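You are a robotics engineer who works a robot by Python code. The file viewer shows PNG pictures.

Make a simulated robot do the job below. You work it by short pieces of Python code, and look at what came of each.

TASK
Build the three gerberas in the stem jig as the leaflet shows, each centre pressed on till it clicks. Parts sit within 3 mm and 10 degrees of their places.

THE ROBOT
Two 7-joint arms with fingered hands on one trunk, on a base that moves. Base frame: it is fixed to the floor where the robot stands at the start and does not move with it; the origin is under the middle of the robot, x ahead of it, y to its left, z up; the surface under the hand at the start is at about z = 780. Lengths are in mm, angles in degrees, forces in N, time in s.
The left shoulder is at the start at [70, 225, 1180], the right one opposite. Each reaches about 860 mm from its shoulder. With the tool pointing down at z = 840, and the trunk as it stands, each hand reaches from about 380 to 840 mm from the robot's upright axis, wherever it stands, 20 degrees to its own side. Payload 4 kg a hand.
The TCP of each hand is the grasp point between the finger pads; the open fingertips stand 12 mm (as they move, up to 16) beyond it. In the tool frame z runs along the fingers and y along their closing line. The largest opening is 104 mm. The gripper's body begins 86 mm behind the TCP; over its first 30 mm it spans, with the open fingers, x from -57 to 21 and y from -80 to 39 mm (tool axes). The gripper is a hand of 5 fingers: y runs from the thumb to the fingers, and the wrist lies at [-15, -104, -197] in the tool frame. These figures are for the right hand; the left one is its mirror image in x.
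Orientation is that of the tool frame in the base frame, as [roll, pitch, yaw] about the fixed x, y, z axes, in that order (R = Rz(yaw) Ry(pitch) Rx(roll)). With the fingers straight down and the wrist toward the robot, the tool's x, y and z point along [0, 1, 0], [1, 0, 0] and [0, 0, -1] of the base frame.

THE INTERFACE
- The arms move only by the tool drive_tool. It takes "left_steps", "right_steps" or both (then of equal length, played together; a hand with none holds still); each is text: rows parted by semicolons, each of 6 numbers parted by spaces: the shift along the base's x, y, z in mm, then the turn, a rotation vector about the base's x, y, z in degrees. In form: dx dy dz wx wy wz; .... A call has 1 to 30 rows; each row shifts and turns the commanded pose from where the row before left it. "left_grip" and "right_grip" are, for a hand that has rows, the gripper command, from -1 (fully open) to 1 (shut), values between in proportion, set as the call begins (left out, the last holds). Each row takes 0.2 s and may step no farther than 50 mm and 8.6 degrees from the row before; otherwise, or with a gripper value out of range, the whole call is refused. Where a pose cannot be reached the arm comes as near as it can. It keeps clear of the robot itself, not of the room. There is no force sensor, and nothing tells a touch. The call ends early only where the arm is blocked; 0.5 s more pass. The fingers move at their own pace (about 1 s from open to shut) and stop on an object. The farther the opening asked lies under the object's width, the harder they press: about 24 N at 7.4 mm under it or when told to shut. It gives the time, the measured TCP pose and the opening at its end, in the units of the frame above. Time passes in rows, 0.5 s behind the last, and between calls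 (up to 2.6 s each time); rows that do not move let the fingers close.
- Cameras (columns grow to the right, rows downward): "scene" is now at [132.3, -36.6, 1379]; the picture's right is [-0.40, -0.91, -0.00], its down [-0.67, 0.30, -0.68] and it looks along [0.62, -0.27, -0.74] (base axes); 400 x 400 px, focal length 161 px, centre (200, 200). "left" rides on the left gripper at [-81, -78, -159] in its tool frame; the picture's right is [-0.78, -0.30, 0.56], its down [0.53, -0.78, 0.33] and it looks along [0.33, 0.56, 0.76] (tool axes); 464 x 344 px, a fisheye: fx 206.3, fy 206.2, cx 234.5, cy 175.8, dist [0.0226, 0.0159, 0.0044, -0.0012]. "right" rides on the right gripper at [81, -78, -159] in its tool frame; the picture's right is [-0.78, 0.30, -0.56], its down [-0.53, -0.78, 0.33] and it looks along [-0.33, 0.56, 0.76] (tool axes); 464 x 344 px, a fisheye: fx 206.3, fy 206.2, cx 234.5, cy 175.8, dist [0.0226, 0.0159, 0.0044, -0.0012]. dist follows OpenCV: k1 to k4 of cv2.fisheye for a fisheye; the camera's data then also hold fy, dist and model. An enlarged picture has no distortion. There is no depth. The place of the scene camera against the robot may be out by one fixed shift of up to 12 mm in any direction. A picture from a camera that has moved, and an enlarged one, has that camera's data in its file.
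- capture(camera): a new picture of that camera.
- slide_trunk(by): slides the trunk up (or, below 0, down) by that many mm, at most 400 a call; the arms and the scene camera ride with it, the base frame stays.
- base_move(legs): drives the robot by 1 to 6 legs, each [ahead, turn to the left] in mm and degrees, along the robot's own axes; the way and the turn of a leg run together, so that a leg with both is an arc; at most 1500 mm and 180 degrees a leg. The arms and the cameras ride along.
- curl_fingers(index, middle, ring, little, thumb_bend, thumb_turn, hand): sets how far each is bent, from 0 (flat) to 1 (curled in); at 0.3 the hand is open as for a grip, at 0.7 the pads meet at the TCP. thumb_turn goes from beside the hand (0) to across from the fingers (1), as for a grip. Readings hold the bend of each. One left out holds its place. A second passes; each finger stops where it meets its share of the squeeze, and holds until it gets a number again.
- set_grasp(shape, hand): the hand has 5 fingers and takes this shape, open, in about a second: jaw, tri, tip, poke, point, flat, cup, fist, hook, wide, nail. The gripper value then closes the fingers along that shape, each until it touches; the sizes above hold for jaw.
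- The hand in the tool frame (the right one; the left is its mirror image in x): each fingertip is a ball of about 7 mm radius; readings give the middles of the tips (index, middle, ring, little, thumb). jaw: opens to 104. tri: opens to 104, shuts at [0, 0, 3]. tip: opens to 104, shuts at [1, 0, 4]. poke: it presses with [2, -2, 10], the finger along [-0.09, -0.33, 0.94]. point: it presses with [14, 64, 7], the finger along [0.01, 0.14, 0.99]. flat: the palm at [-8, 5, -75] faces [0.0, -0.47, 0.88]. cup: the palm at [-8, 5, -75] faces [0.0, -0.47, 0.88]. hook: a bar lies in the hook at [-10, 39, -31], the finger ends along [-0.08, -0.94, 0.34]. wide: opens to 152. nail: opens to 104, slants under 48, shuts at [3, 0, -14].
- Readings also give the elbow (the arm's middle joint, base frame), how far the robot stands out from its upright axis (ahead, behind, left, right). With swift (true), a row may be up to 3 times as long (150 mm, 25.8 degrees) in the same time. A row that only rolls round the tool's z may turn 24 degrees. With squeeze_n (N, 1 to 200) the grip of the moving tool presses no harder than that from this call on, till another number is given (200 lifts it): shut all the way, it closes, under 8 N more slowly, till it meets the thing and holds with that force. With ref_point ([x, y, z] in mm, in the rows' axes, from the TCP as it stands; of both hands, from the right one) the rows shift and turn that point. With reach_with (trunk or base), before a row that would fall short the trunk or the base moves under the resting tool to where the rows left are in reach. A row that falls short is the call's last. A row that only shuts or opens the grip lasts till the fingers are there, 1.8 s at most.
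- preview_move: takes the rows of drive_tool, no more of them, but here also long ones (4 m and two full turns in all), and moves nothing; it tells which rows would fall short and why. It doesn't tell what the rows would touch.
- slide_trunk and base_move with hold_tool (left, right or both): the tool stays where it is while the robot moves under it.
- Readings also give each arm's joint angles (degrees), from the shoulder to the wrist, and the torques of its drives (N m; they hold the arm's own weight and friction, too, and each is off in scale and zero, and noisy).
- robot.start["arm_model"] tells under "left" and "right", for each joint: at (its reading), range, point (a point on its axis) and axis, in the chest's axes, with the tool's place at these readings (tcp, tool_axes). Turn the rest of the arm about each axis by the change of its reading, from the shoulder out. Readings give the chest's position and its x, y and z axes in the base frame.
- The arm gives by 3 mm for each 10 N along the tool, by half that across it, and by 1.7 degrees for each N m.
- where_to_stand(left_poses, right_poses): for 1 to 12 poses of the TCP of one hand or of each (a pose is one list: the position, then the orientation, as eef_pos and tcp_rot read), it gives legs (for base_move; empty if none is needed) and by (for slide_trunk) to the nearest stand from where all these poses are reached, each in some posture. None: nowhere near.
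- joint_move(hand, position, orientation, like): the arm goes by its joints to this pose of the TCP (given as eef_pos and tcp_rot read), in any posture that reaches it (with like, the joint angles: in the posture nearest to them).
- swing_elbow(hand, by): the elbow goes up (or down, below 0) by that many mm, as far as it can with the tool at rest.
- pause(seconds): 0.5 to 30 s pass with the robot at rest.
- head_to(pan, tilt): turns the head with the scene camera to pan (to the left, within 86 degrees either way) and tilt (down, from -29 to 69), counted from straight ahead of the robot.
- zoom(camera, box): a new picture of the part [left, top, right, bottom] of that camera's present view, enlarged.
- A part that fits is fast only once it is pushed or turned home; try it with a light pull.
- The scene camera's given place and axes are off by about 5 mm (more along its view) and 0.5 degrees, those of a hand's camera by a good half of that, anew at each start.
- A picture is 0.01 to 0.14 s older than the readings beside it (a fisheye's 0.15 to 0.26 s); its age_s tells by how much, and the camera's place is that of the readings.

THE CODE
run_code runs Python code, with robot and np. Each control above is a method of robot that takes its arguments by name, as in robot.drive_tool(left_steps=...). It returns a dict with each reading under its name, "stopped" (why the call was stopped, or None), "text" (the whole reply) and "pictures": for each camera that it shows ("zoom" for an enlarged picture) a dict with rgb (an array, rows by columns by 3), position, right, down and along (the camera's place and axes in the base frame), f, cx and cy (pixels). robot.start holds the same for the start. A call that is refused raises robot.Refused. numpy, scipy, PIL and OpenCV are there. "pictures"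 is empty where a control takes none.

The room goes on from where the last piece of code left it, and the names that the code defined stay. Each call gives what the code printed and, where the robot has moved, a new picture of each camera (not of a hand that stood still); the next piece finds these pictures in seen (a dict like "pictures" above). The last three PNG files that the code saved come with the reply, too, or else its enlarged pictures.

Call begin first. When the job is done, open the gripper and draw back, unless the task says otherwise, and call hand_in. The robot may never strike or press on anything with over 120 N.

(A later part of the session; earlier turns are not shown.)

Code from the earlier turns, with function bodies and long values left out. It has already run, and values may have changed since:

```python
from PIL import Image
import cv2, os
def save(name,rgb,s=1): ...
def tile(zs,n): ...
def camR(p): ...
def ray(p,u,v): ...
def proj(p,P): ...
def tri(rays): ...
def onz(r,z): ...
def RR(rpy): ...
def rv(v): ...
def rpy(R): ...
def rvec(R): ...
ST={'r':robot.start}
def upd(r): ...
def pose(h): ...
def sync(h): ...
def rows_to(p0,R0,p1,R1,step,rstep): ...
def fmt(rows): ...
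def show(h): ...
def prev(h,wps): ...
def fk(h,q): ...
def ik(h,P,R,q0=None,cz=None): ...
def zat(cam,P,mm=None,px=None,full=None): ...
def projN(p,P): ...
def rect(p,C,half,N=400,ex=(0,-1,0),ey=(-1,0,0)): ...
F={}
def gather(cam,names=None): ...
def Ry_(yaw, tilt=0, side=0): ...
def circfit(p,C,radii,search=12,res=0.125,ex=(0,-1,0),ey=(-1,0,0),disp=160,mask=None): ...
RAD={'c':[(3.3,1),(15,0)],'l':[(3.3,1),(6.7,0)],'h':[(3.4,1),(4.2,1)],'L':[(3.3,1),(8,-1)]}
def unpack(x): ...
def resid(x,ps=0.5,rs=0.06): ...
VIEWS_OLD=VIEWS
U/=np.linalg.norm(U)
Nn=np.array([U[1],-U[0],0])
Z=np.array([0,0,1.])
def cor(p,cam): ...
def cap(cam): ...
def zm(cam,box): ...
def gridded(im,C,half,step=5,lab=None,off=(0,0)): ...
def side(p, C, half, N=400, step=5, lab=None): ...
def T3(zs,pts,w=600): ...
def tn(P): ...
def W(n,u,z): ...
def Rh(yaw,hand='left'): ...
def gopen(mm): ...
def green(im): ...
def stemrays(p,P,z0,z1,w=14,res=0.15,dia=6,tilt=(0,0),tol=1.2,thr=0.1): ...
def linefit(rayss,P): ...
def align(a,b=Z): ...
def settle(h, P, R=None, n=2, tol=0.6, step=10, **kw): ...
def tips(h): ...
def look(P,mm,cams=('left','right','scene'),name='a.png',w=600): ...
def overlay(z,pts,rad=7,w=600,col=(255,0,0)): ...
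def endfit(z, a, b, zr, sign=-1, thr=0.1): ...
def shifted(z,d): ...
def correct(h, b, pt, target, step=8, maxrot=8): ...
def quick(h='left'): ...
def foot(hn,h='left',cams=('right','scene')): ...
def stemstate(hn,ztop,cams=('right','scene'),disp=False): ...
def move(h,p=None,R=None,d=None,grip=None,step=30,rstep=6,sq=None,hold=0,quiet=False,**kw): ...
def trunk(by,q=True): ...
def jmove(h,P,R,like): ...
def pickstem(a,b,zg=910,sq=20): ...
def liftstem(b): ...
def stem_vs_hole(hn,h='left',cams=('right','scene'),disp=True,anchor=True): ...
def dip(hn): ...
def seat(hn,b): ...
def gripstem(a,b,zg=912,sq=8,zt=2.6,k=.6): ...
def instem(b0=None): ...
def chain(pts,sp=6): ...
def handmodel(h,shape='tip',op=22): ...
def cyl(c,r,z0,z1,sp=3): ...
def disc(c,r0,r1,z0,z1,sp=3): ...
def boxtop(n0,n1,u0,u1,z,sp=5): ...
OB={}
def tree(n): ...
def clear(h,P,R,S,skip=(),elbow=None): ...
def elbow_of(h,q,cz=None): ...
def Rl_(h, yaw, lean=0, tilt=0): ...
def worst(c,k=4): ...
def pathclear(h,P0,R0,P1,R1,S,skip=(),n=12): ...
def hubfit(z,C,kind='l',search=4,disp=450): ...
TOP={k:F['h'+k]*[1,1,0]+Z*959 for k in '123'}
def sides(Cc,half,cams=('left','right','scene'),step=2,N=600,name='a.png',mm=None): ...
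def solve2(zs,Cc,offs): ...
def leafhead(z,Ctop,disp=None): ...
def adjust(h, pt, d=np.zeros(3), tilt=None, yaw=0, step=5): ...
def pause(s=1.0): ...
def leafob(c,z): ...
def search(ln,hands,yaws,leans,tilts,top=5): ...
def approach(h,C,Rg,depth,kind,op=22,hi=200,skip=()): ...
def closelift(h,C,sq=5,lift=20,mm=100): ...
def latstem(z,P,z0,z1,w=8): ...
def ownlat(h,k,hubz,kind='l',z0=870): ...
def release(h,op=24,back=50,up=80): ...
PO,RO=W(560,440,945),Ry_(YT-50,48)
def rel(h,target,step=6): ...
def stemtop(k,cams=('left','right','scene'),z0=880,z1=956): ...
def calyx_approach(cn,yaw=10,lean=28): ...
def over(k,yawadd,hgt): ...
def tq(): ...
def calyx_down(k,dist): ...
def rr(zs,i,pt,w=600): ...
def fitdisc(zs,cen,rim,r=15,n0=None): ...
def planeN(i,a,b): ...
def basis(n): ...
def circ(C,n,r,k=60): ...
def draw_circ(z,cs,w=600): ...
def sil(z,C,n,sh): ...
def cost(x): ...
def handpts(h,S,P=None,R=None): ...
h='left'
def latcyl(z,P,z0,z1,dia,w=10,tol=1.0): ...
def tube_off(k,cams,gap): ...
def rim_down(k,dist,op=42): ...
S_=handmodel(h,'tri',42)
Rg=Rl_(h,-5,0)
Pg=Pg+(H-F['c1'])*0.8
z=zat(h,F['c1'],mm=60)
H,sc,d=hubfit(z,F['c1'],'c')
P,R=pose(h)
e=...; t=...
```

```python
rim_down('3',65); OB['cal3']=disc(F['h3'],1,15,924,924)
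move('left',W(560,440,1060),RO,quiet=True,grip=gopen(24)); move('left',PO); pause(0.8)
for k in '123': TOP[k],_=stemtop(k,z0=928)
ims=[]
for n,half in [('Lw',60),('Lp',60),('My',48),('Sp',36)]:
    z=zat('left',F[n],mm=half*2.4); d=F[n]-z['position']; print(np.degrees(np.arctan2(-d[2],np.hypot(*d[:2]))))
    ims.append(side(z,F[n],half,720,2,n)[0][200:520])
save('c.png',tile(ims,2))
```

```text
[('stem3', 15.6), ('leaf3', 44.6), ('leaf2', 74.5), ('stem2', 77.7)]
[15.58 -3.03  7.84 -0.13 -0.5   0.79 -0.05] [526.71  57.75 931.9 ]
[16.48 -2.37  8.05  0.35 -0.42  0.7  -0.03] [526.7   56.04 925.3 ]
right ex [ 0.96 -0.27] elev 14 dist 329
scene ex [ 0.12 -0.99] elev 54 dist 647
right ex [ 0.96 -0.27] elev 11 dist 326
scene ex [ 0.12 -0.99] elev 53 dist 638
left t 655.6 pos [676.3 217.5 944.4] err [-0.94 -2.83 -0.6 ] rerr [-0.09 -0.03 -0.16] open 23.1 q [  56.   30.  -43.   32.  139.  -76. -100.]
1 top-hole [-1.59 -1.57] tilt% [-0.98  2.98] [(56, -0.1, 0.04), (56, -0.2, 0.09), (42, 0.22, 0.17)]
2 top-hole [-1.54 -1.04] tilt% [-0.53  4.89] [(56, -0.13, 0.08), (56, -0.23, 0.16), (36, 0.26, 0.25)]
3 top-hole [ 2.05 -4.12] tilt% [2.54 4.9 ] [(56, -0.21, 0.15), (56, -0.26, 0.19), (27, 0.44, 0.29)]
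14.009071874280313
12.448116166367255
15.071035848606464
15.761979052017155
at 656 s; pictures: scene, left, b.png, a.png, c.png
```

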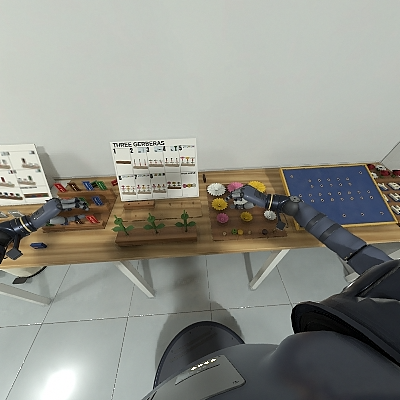

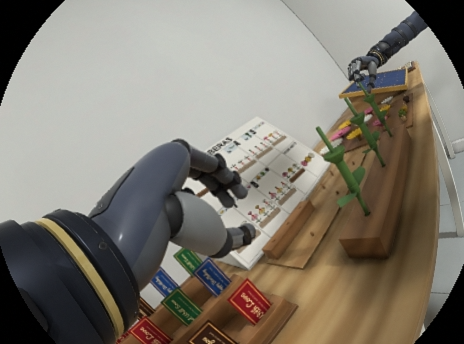

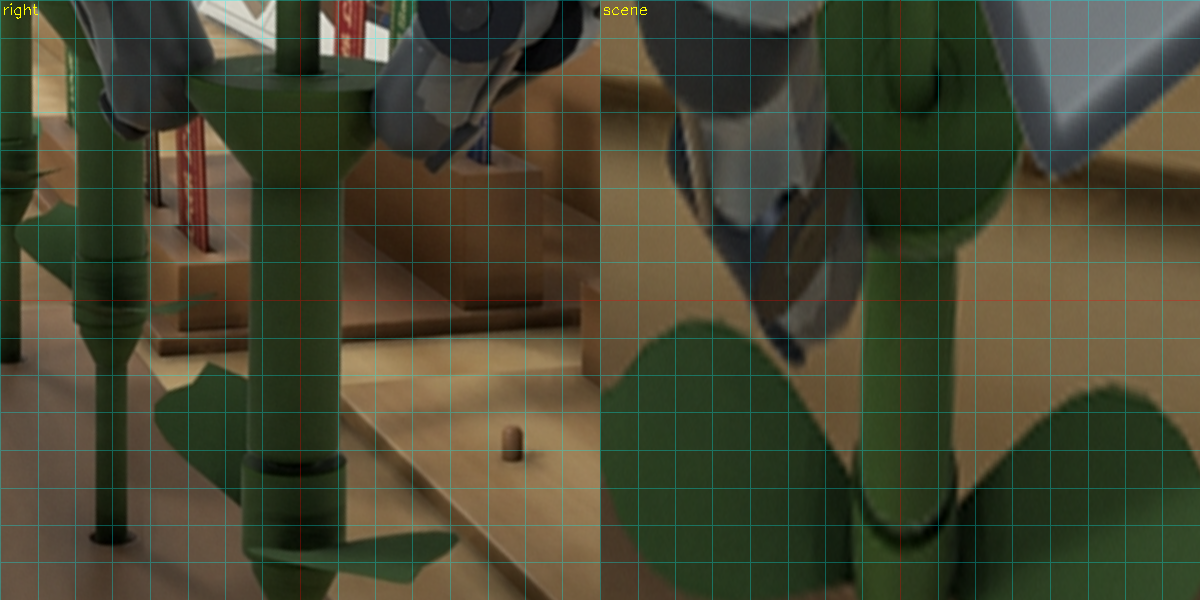

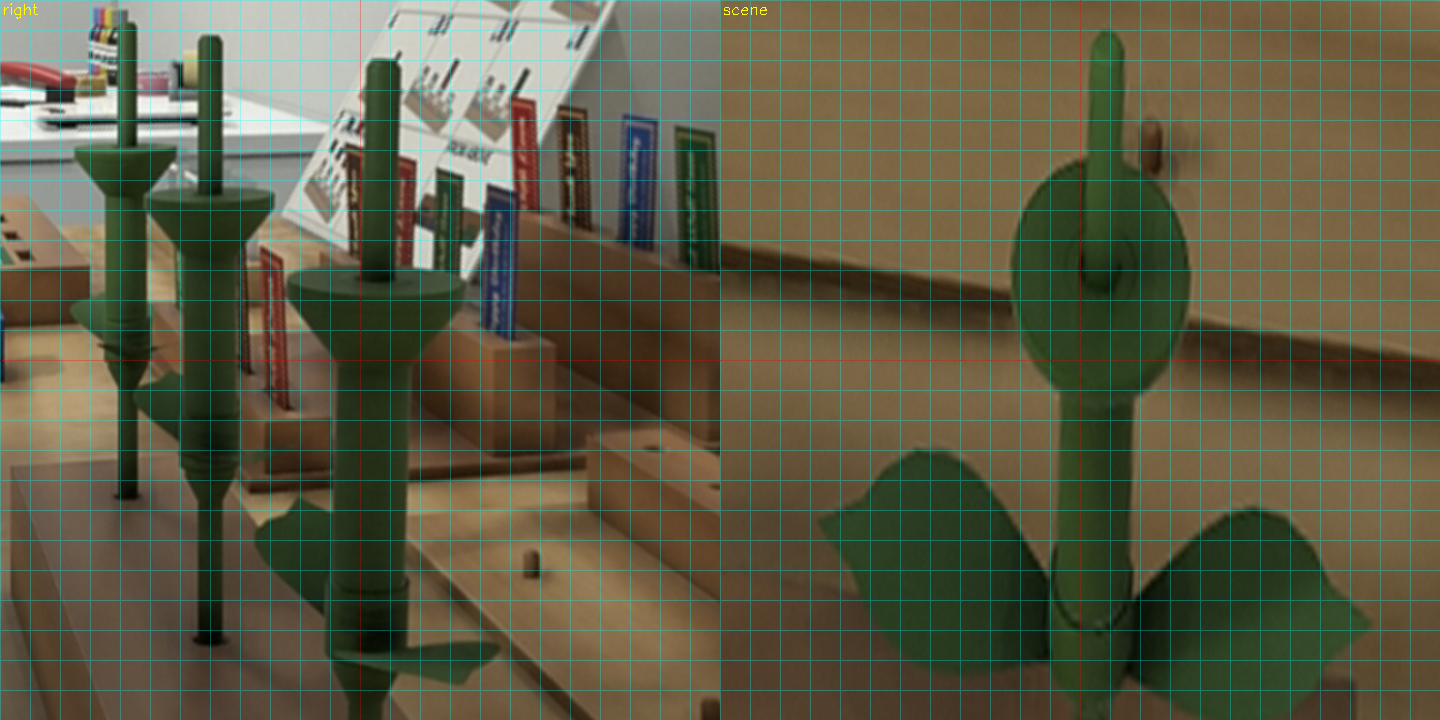

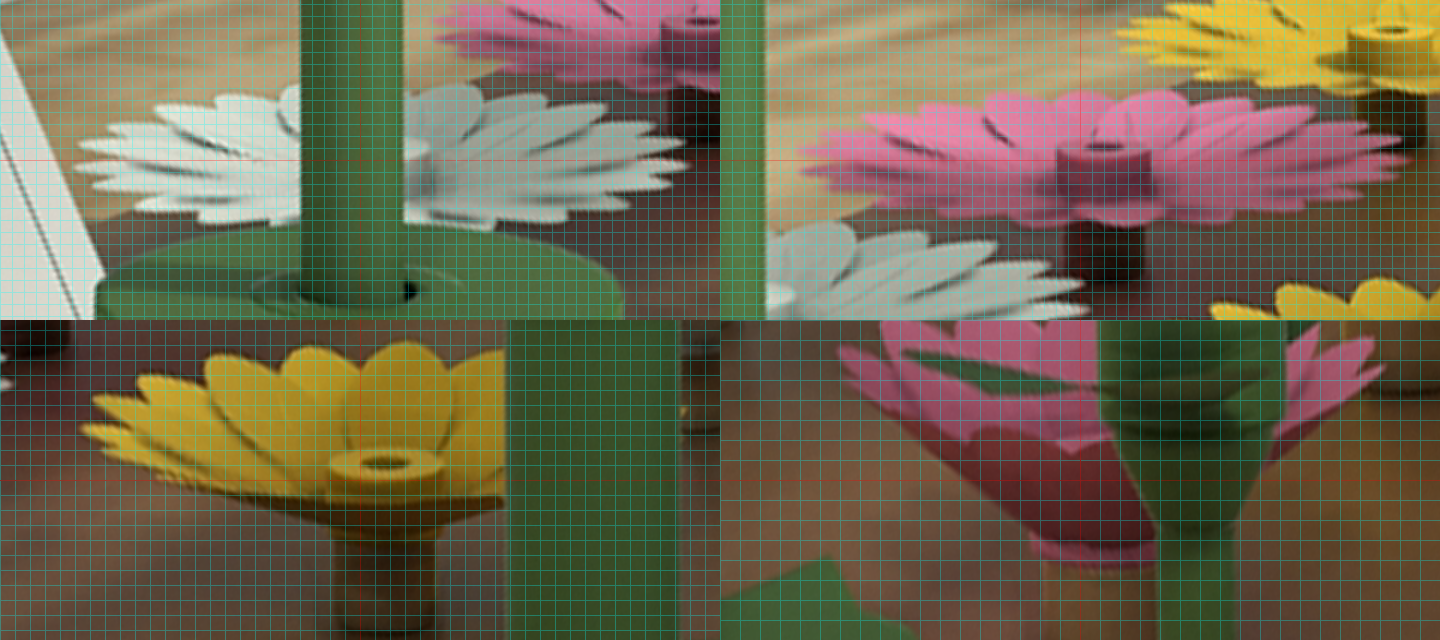

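```python
h='right'
move(h,W(600,-150,1020),quiet=True); move(h,W(680,-200,960),Rl_(h,26,0))
upd(robot.set_grasp(shape='tri',hand=h)); print(ST['r']['right_bend'],np.array(ST['r']['right_fingertips']).ravel())
for b_ in (0.4,0.3,0.25,0.2,0.15):
    upd(robot.curl_fingers(hand=h,index=b_,middle=b_,thumb_bend=b_)); pause(0.5); print(b_,ST['r']['right_bend'],np.array(ST['r']['right_fingertips'])[[0,1,4]].ravel(),ST['r']['right_opening'])
    if b_==0.2:
        P,R=pose(h); z=zat('left',P+Z*30,mm=200); z2=zat('scene',P+Z*30,mm=200); 
        save('a.png',tile([gridded(rect(z,P+Z*30,100,800,-R[:,1],R[:,2]),P,100,10),np.array(Image.fromarray(z2['rgb']).resize((800,800)))],2))
```

```text
right t 660.4 pos [ 567.5 -424.2  958.3] err [-2.09 -2.33 -1.7 ] rerr [0.3  0.03 0.14] open 22.5 q [ 37.  68. -34.  96.  65. -60.  14.]
[0.32, 0.37, 0.95, 0.96, 0.33, 0.98] [  8.   56.1   2.3  -8.8  50.2   4.3 -25.4  -6.8 -55.  -36.2  -8.  -61.6  -0.6 -57.5   1.8]
0.4 [0.36, 0.4, 0.95, 0.96, 0.41, 0.97] [  6.8  51.9   3.7 -10.6  46.5   5.    2.6 -46.9   3.3] 84.7
0.3 [0.33, 0.3, 0.95, 0.96, 0.34, 0.97] [  6.1  53.8   4.3 -10.8  58.7   3.8   0.4 -58.3   2.6] 97.8
0.25 [0.32, 0.25, 0.95, 0.96, 0.28, 0.97] [  6.1  54.9   3.8 -11.2  68.    3.1   0.  -63.3  -0.1] 104.4
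0.2 [0.33, 0.2, 0.95, 0.96, 0.13, 0.97] [  5.5  52.9   4.8 -11.5  76.    0.7   0.3 -68.1  -2.2] 105.7
0.15 [0.33, 0.15, 0.95, 0.96, 0.19, 0.97] [  7.7  55.3   4.2 -10.7  83.2  -4.   -1.2 -71.6  -3.4] 111.7
at 670 s; pictures: scene, right, a.png
```

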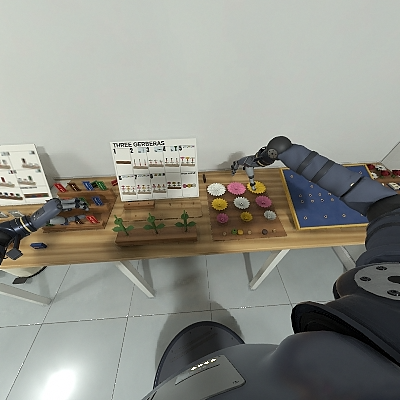

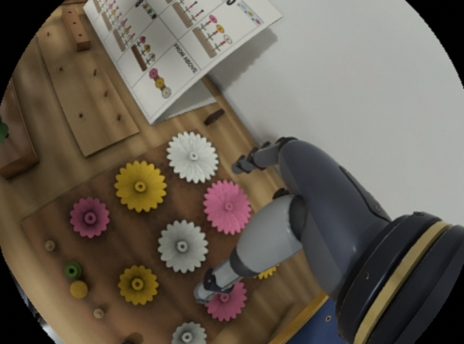

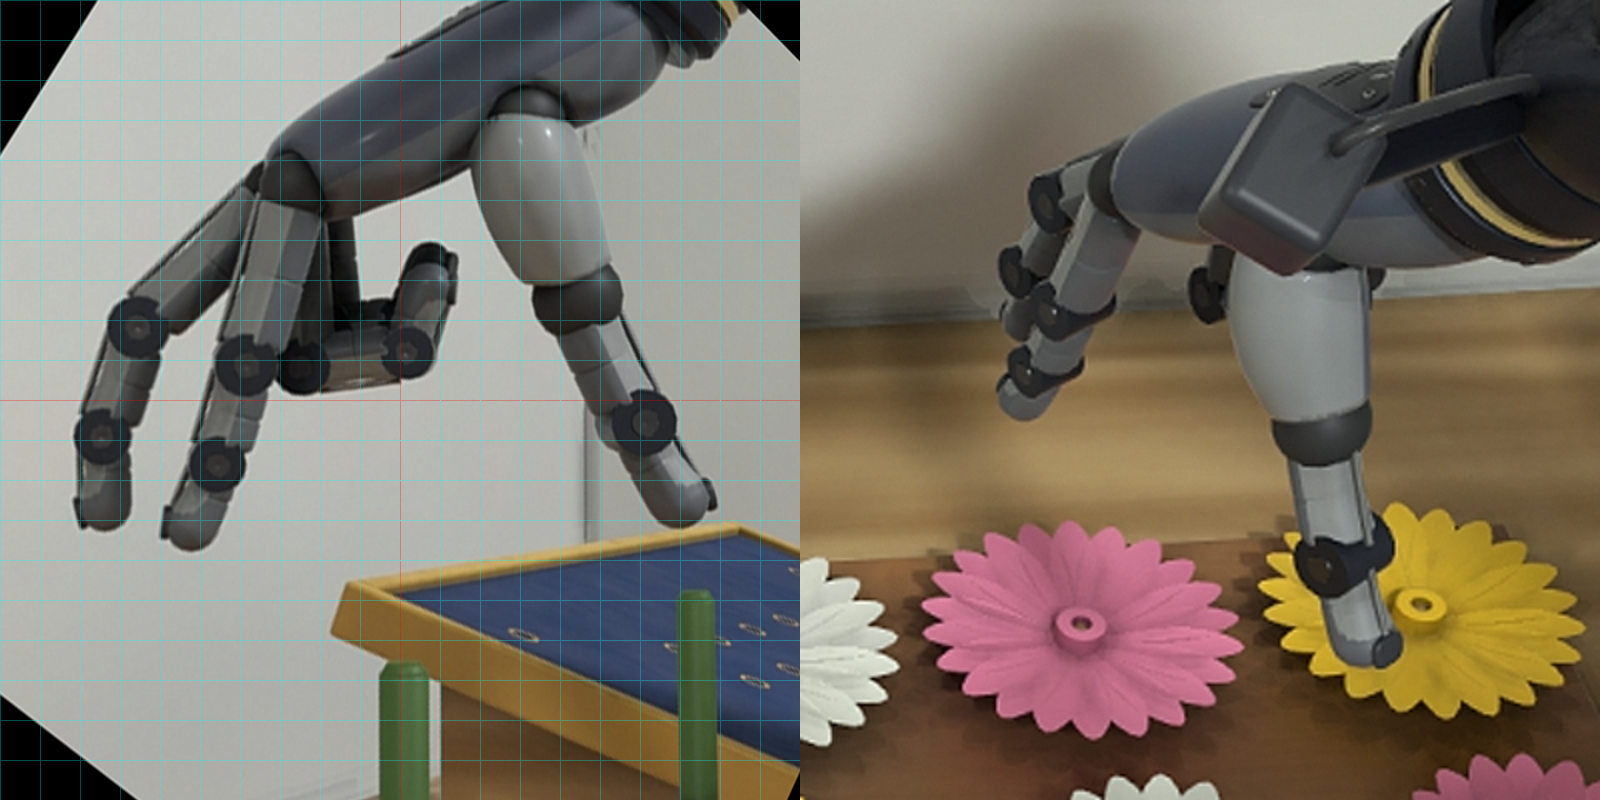

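```python
def fs(h): 
    r=ST['r']; print(r[h+'_shape'],r[h+'_bend'],np.array(r[h+'_fingertips']).ravel(),r[h+'_opening'])
upd(robot.curl_fingers(hand=h,index=0.2)); pause(1); fs(h)
upd(robot.set_grasp(shape='wide',hand=h)); pause(1); fs(h)
for g in (-0.7,-0.5,-0.35,-0.2):
    move(h,grip=g,hold=3,quiet=True); pause(0.5); print(g); fs(h)
move(h,grip=-0.55,hold=3,quiet=True); pause(0.5); fs(h)
upd(robot.curl_fingers(hand=h,ring=0.95,little=0.95)); pause(1); fs(h)
P,R=pose(h); z=zat('left',P+Z*30,mm=200); z2=zat('scene',P+Z*30,mm=200); 
save('a.png',tile([gridded(rect(z,P+Z*30,100,800,-R[:,1],R[:,2]),P,100,10),np.array(Image.fromarray(z2['rgb']).resize((800,800)))],2))
```

```text
fingers [0.29, 0.15, 0.95, 0.96, 0.19, 0.97] [  5.6  58.8   2.2 -10.7  83.2  -4.  -25.4  -6.8 -55.  -36.2  -8.  -61.6  -1.2 -71.6  -3.4] 115.8
wide [0.14, 0.16, 0.13, 0.0, 0.0, 1.0] [  6.5  82.1 -13.6 -10.9  83.1 -13.  -27.8  82.6 -16.6 -46.1  75.7 -36.3  -0.5 -84.2 -15.1] 151.6
-0.7
wide [0.24, 0.23, 0.22, 0.14, 0.0, 1.0] [  5.6  71.1  -4.  -11.3  71.1  -4.2 -28.7  72.2  -8.3 -42.4  68.1 -28.7   0.3 -72.2  -6.1] 129.5
-0.5
wide [0.27, 0.27, 0.27, 0.25, 0.19, 0.97] [  5.9  63.5   0.  -11.4  64.7   0.4 -27.   64.1  -3.2 -43.3  61.9 -23.    0.3 -63.6  -1.2] 113.2
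-0.35
wide [0.31, 0.31, 0.31, 0.3, 0.3, 0.97] [  7.   57.5   2.6 -10.7  57.7   3.3 -26.9  59.4  -0.2 -43.5  56.3 -19.5   0.9 -59.1   1.9] 102.8
-0.2
wide [0.35, 0.35, 0.35, 0.36, 0.36, 0.98] [  6.7  49.4   6.4 -11.   51.5   4.4 -27.2  54.5   0.8 -42.3  53.2 -16.4   0.8 -53.5   2.6] 92.0
wide [0.26, 0.26, 0.25, 0.22, 0.06, 0.98] [  5.5  64.1   0.  -11.4  66.1   0.  -27.4  67.4  -4.1 -43.3  63.  -23.4  -0.1 -66.6  -4.2] 115.7
fingers [0.27, 0.26, 0.44, 0.45, 0.03, 0.97] [  5.7  62.3   0.7 -11.4  66.1   0.  -31.2  40.9   0.5 -49.7  40.9 -12.2  -0.1 -66.6  -4.2] 113.4
at 687 s; pictures: scene, a.png
```

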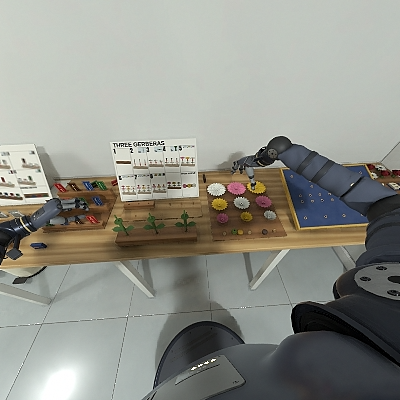

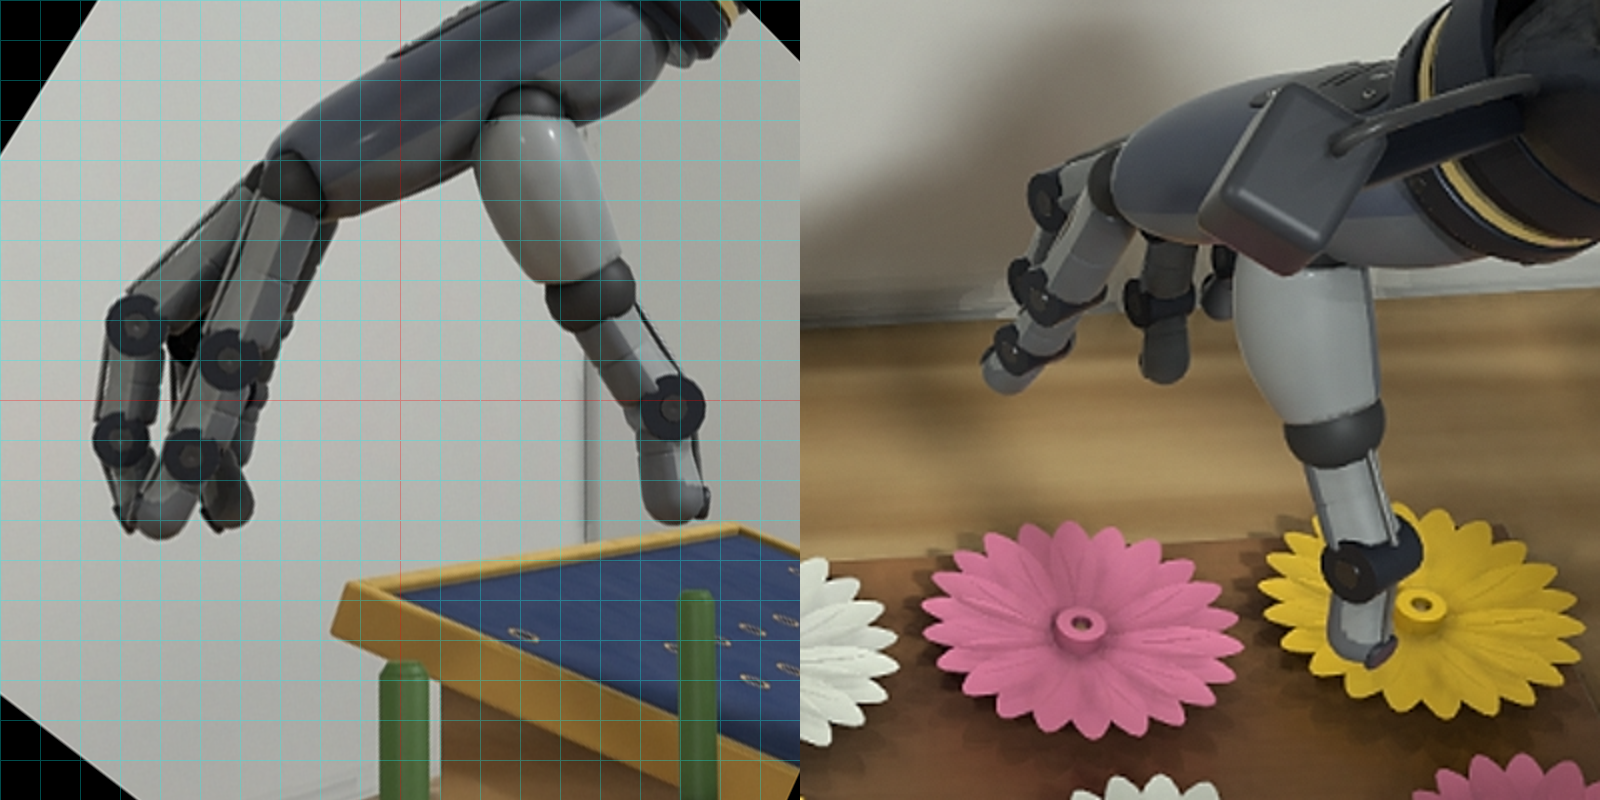

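```python
def widemodel(h,op=120,shape='wide'):
    y=op/2+7; S=[]
    fl=((6.5,0),(-11,0),(-27.5,-3.5),(-43,-22)) if shape=='wide' else ((8.5,0),(-9,0))
    zt=3-max(0,op-100)*0.2
    for x,dz in fl: S+=chain([((x,y,zt+dz),7),((x,y+4+max(0,80-op)*.1,zt-17+dz),8.5),((x,min(y+12,66),-42+dz*.6),8.5),((x,32,-84),10)])
    S+=chain([((0,-y,zt-1),8),((0,-y-5,zt-24),9),((0,-45,-55),11),((0,-28,-80),16),((0,-30,-100),16)])
    B=handmodel('right','tri',40); B=B[(B[:,2]<-79)|((B[:,0]<-20)&(shape!='wide'))]
    S=np.vstack([S,B])
    if h=='left': S[:,0]*=-1
    return S
PO=W(555,445,908); print(pathclear('left',*pose('left'),PO,RO,handmodel('left','tri',24)),ik('left',PO,RO)); move('left',PO)
upd(robot.set_grasp(shape='wide',hand=h)); move(h,grip=-0.62,hold=3,quiet=True); pause(0.5); fs(h)
Rg=Rl_(h,25,4); S_=widemodel(h,122)
Pg=F['Lp']-Z*3.3-Rg@np.array([-4.5,0,2.0]); q=ik(h,Pg,Rg); print(q,worst(clear(h,Pg,Rg,S_,(),elbow_of(h,q[0])),6))
move(h,Pg+Z*120,Rg,quiet=True); move(h,Pg+Z*50,quiet=True); pause(0.5); rel(h,Pg+Z*20,step=10)
z=zat(h,F['Lp'],mm=60); H,sc,d=hubfit(z,F['Lp'],'L'); print('seen',tn(H-F['Lp']),sc); P,R=pose(h); print(R.T@(H-P))
zs=look(F['Lp'],190)
```

```text
[('cards', 40.1), ('leaf1', 85.0), ('table', 99.7), ('cal1', 101.1), ('stem1', 107.6)] (array([  58.,   19.,    7.,   11.,   89.,  -89., -108.]), 0.0, 9)
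left t 687.7 pos [674.  222.2 908.5] err [-0.27 -4.54  0.5 ] rerr [-0.22  0.03 -0.26] open 23.1 q [  59.   24.  -42.   14.  138.  -84. -109.]
wide [0.25, 0.25, 0.24, 0.22, 0.0, 0.99] [  6.2  68.5  -3.4 -10.9  68.2  -2.5 -27.2  68.6  -4.5 -42.1  62.8 -23.6   0.  -69.1  -4. ] 122.6
(array([ 45.,  39., -26.,  41.,  65., -50., -26.]), 0.0, 39) [('Mw', 8.4), ('Lp', 8.5), ('table', 15.5), ('Lw', 34.1), ('Ly', 47.7), ('Mp', 50.1)]
right miss [1.28 0.68 0.8 ]
seen [-0.79 -0.02  0.  ] 0.2890635132789612
[-5.57 -2.34 19.43]
at 695 s; pictures: scene, right, left, a.png
```

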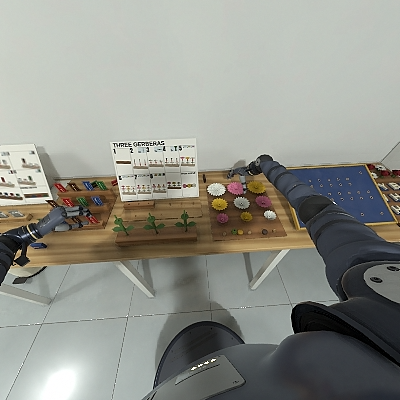

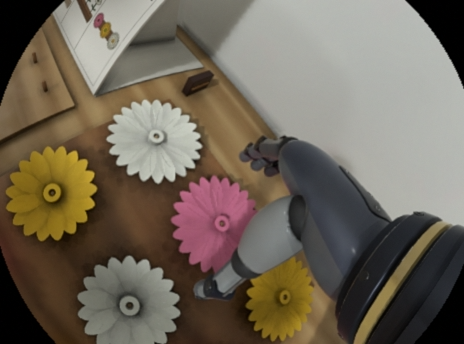

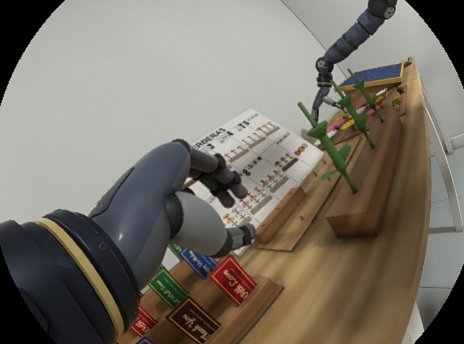

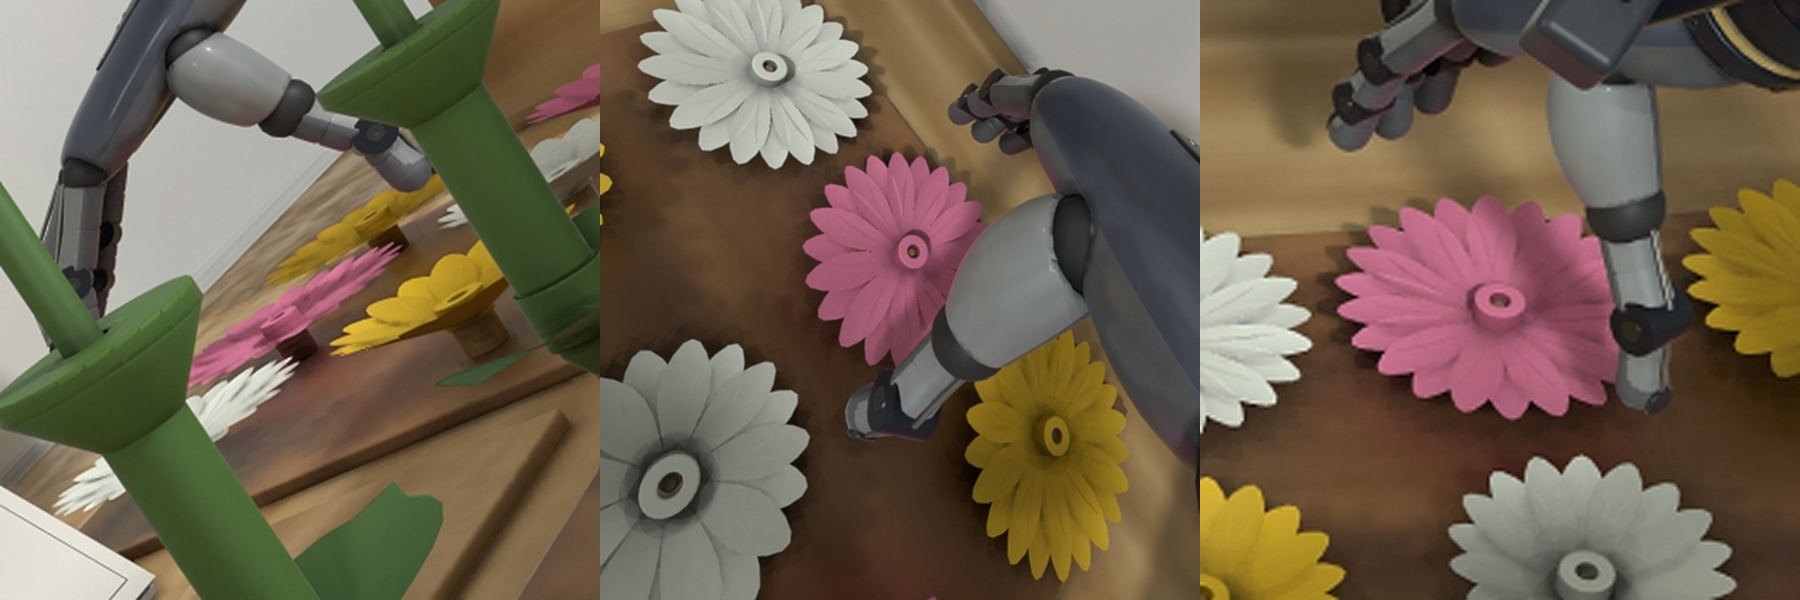

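```python
Pg=H-Z*3.0-Rg@np.array([-4.5,0,2.8]); rel(h,Pg,step=6)
z=zat(h,F['Lp'],mm=60); H,sc,d=hubfit(z,F['Lp'],'L'); P,R=pose(h); print(R.T@(H-P))
move(h,grip=1,sq=3,hold=8,quiet=True); fs(h); pause(1.5); fs(h)
z=zat(h,F['Lp'],mm=60); H2,sc,d=hubfit(z,F['Lp'],'L'); print(tn(H2-H))
T=tips(h); print([(round(float(np.hypot(*(t-H2)[:2])),1),round(float(t[2]-H2[2]),1)) for t in T])
zs=look(F['Lp'],160)
```

```text
right miss [-1.06  0.79 -1.  ]
[-5.38  0.69 -1.3 ]
wide [0.35, 0.33, 0.38, 0.41, 0.32, 0.98] [  5.7  53.    3.7 -11.7  55.2   3.4 -27.6  49.1  -0.1 -43.1  46.9 -14.8  -0.1 -58.    2. ] 95.5
wide [0.35, 0.33, 0.38, 0.41, 0.32, 0.98] [  5.7  53.    3.7 -11.7  55.2   3.4 -27.6  49.1  -0.1 -43.1  46.9 -14.8  -0.1 -58.    2. ] 95.3
[-0.76  0.04  0.  ]
[(54.7, -3.6), (56.1, -4.6), (54.4, -2.3), (61.3, 11.2), (57.7, -2.9)]
at 702 s; pictures: scene, right, a.png
```

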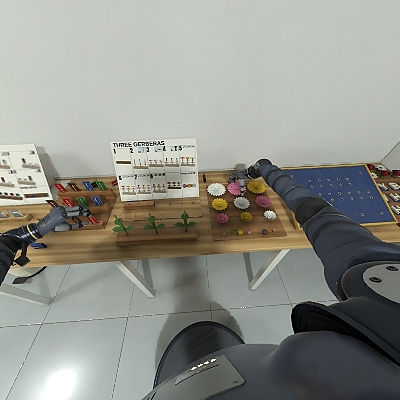

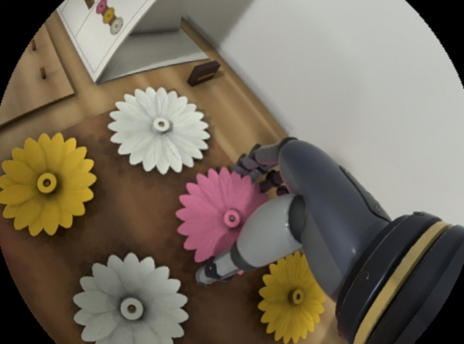

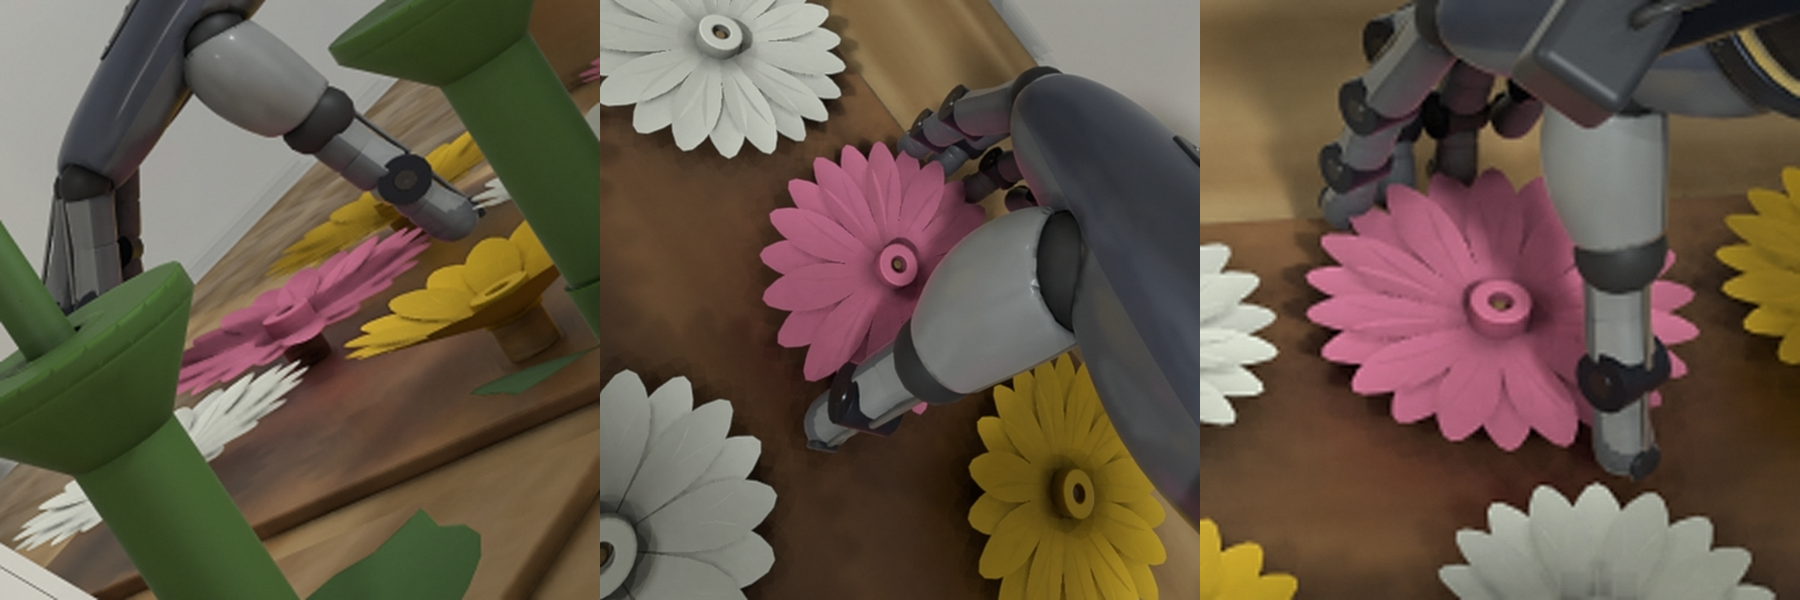

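```python
P,R=pose(h); held=dict(c=R.T@(H2-P))
move(h,d=Z*20,step=4,quiet=True); pause(2); fs(h)
zs=look(F['Lp']+Z*20,160,name='b.png')
def hub3(C,cams,kind='L',search=5):
    rs=[]
    for c in cams:
        z=zat(c,C,mm=50); H,sc,d=hubfit(z,C,kind,search); rs.append((z['position'],(H-z['position'])/np.linalg.norm(H-z['position']))); print(c,tn(H-C),round(sc,2))
    return tri(rs)
Hh,e=hub3(H2+Z*20,('right','scene')); P,R=pose(h); print(R.T@(Hh-P),held,e)
```

```text
wide [0.35, 0.34, 0.39, 0.41, 0.31, 0.98] [  6.6  51.6   3.9 -10.6  53.7   4.6 -28.   47.7   0.5 -43.1  46.9 -14.8  -0.1 -59.1   2.3] 97.7
right [-1.68 -1.95  0.  ] 0.28
scene [-1.44 -0.58  0.  ] 0.21
[-5.71 -1.36 -0.5 ] {'c': array([-5.1 , -0.49, -0.98])} [0.68 0.68]
at 705 s; pictures: scene, right, b.png
```

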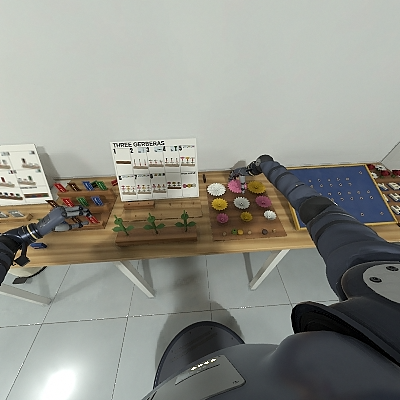

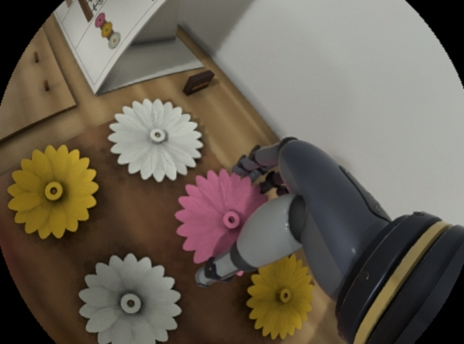

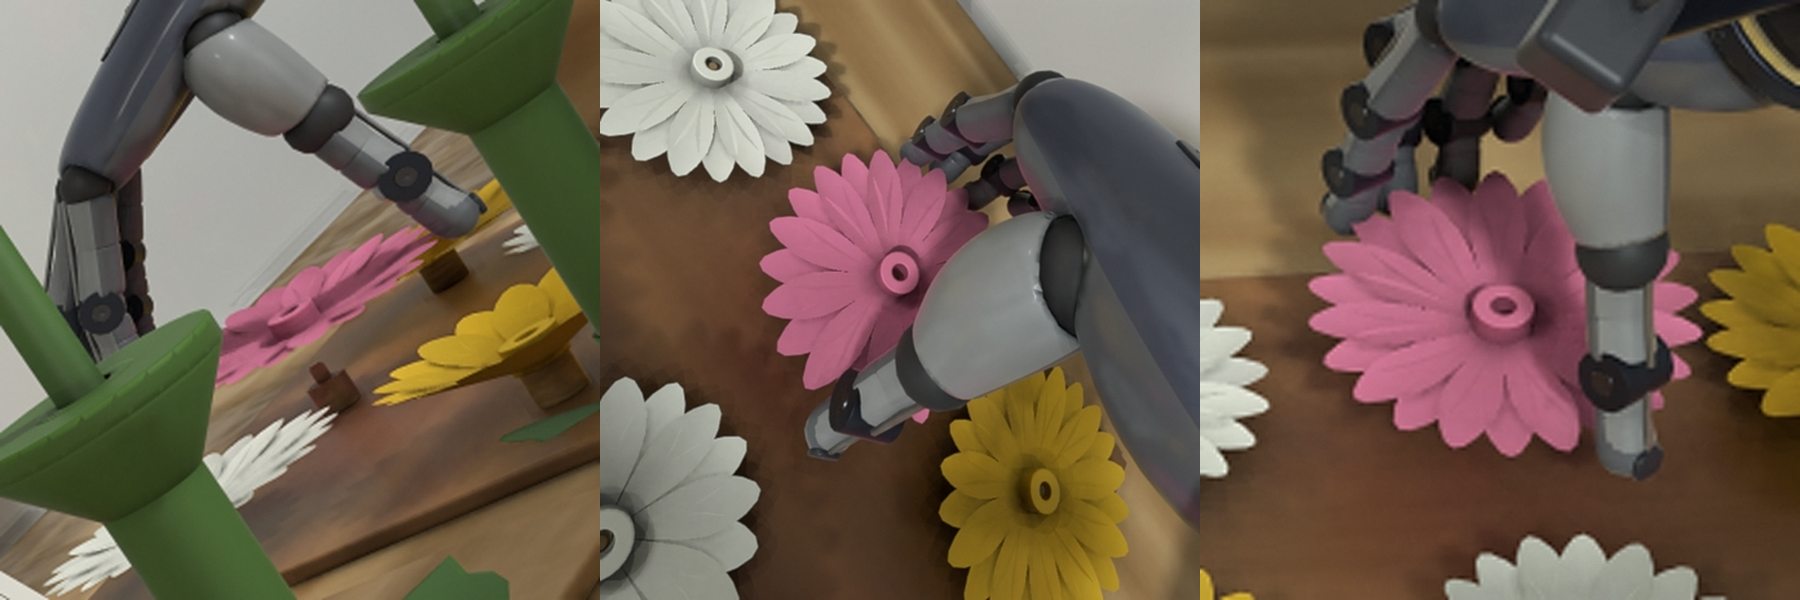

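```python
held['c']=R.T@(Hh-P); OB.pop('Lp')
move(h,d=Z*190,step=20,quiet=True); move(h,W(700,-60,1020),step=20,quiet=True); pause(1)
def phase(z,C,r0,r1):
    th=np.radians(np.arange(0,360,0.5)); rr_=np.linspace(r0,r1,8)
    PP=C+rr_[:,None,None]*(np.cos(th)[None,:,None]*(-U)+np.sin(th)[None,:,None]*Nn); u,v=projN(z,PP)
    im=cv2.remap(z['rgb'],(u-.5).astype(np.float32),(v-.5).astype(np.float32),cv2.INTER_LINEAR).astype(float).mean((0,2))
    f=np.fft.rfft(im-im.mean()); k=9+np.argmax(np.abs(f[9:30])); return int(k),round(float(np.degrees(-np.angle(f[k]))/k),1)
v=VIEWS_OLD[1]; ims=[]
for n in ('Lw','Lp','Ly','My','Mw','Mp','Sp','Sy','Sw'):
    z=cor(v['z'][n],'right'); dz,r={'L':(-2.5,52),'M':(2.5,41),'S':(6.5,28)}[n[0]]
    print(n,phase(z,F[n]+Z*dz,r-4,r-1)); ims.append(gridded(rect(z,F[n]+Z*dz,r+6,260,-U,-Nn),F[n],r+6,100,n))
save('a.png',tile(ims,3))
ln=np.array([0,0,1.])*0.885+Nn*0.467
Cl=W(762+0.53*62,35,844)
z=zat('right',Cl,mm=110); z2=zat('scene',Cl,mm=110)
save('b.png',tile([rect(q,Cl,60,900,-U,-ln) for q in (z,z2)],2))
```

```text
Lw (23, 4.0)
Lp (23, 3.8)
Ly (23, 3.2)
My (19, 5.0)
Mw (19, 4.3)
Mp (19, 3.9)
Sp (13, 0.0)
Sy (13, 7.1)
Sw (13, 8.4)
at 711 s; pictures: scene, right, a.png, b.png
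```

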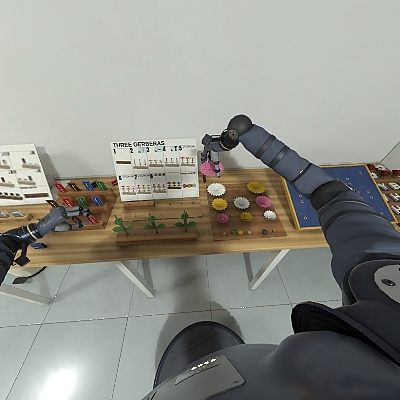

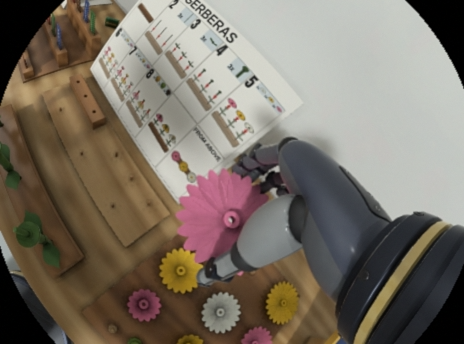

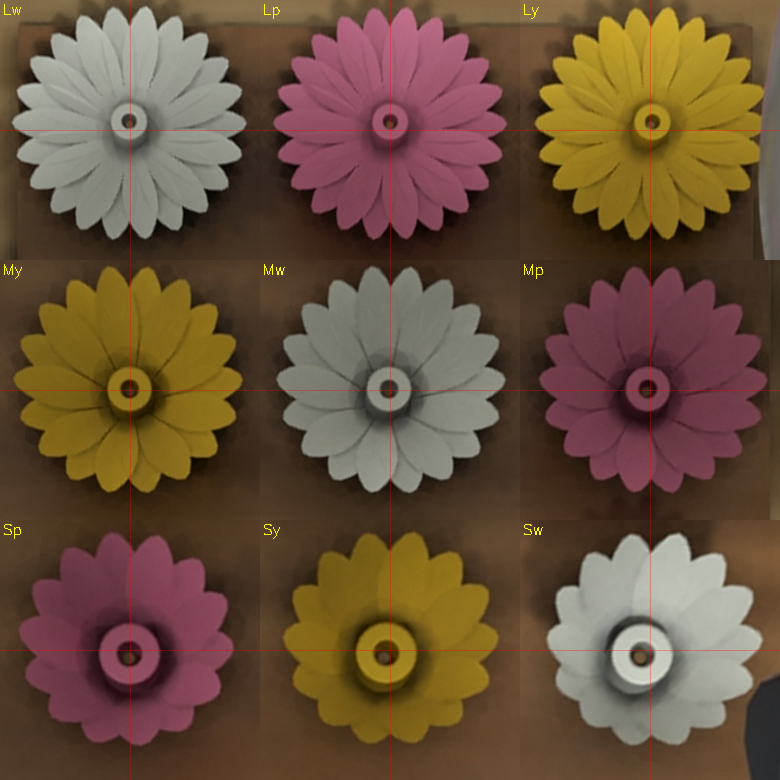

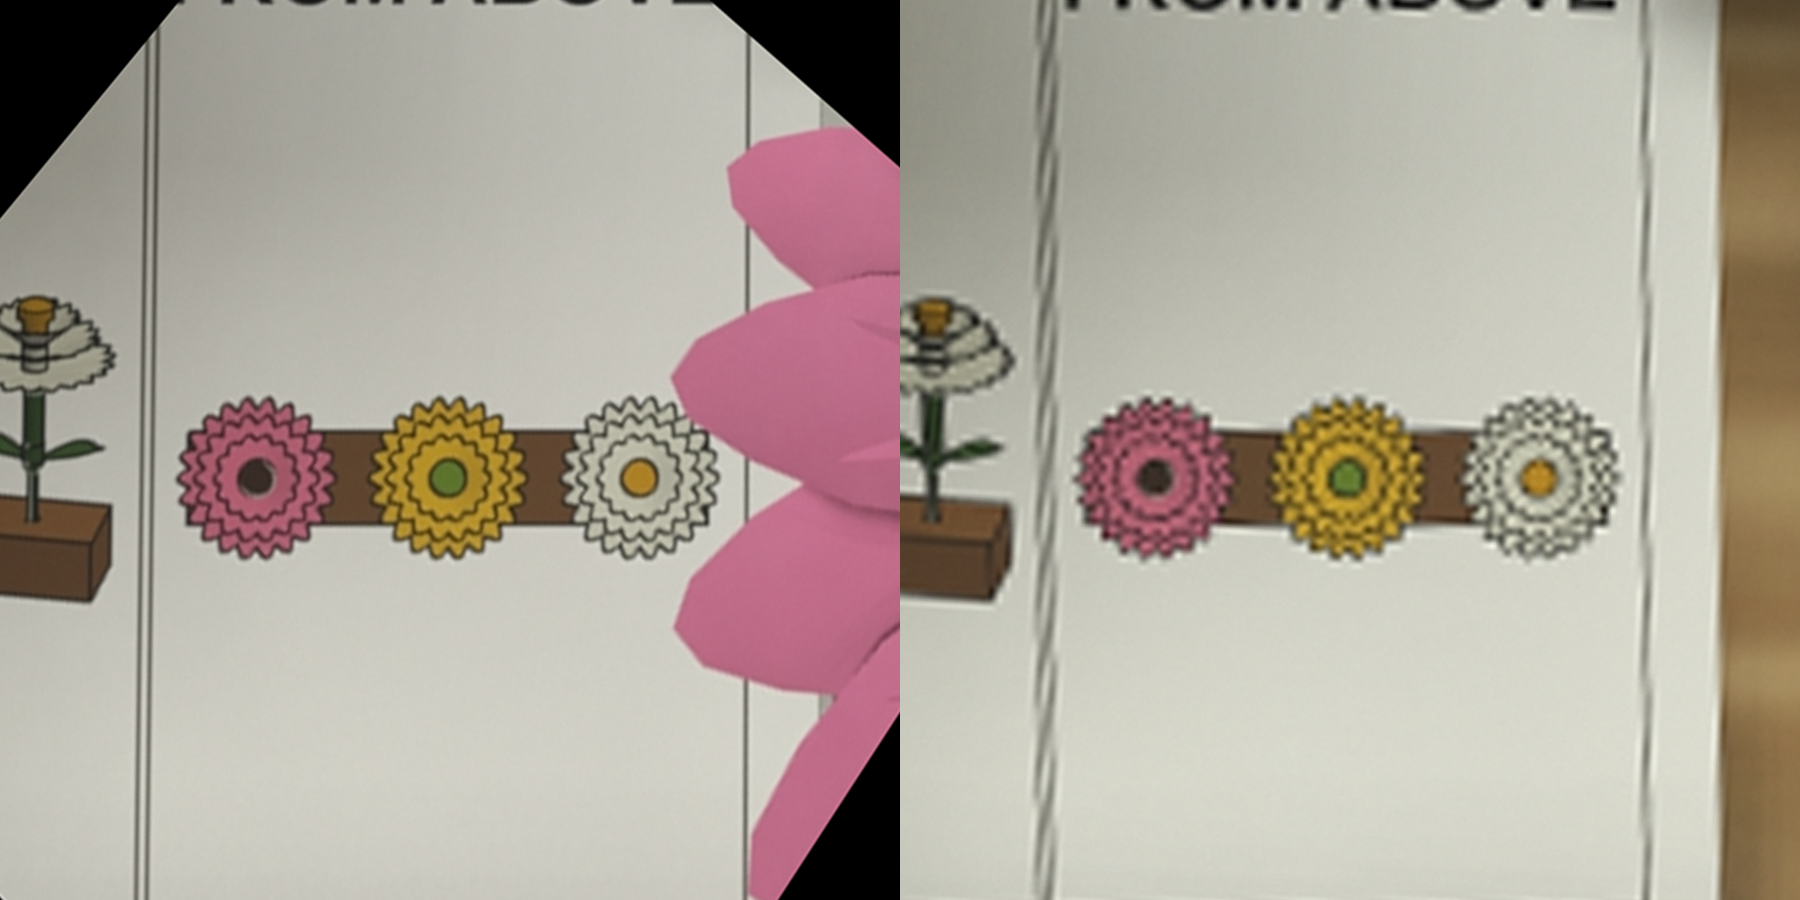

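```python
import inspect
print(TOP, held, h)
show('right'); show('left')
```

```text
{'1': array([596.11, 106.33, 959.  ]), '2': array([553.14, -10.92, 959.  ]), '3': array([ 512.4 , -132.58,  959.  ])} {'c': array([-5.71, -1.36, -0.5 ])} right
right t 710.7 pos [ 635.1 -299.3 1018.9] err [-1.46 -1.99 -1.1 ] rerr [ 0.33 -0.27  0.41] open 96.5 q [ 56.  49. -42.  91.  56. -75.  25.]
left t 710.7 pos [676.  223.6 908.1] err [ 1.73 -3.14  0.1 ] rerr [-0.03  0.09 -0.26] open 23.1 q [  59.   23.  -42.   13.  138.  -84. -110.]
at 711 s; pictures: none, as the robot has not moved
```

```python
print(RAD)
a,b=stemtop('1',('left','scene'),928,956); TOP['1']=a; print(a)
a,b=stemtop('2',('left','scene'),928,956)
a,b=stemtop('3',('left','scene'),928,956)
ps=[cap(c) for c in ('scene','left','right')]
save('a.png',tile([np.array(Image.fromarray(p['rgb']).resize((600,int(600*p['rgb'].shape[0]/p['rgb'].shape[1])))) for p in ps[1:]],2))
save('b.png',np.array(Image.fromarray(ps[0]['rgb']).resize((900,900),Image.LANCZOS)))
```

```text
{'c': [(3.3, 1), (15, 0)], 'l': [(3.3, 1), (6.7, 0)], 'h': [(3.4, 1), (4.2, 1)], 'L': [(3.3, 1), (8, -1)], 'M': [(3.3, 1), (8, -1)], 'S': [(3.3, 1), (8, -1)]}
1 top-hole [-0.59 -0.91] tilt% [0.47 0.36] [(56, -0.0, 0.03), (42, -0.0, 0.02)]
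[597.29 106.61 959.  ]
2 top-hole [-0.6  -0.82] tilt% [ 0.15 -0.  ] [(56, -0.0, 0.04), (35, 0.0, 0.01)]
3 top-hole [ 2.86 -4.34] tilt% [ 2.4  -2.24] [(56, 0.0, 0.04), (27, -0.0, 0.04)]
at 711 s; pictures: a.png, b.png
```

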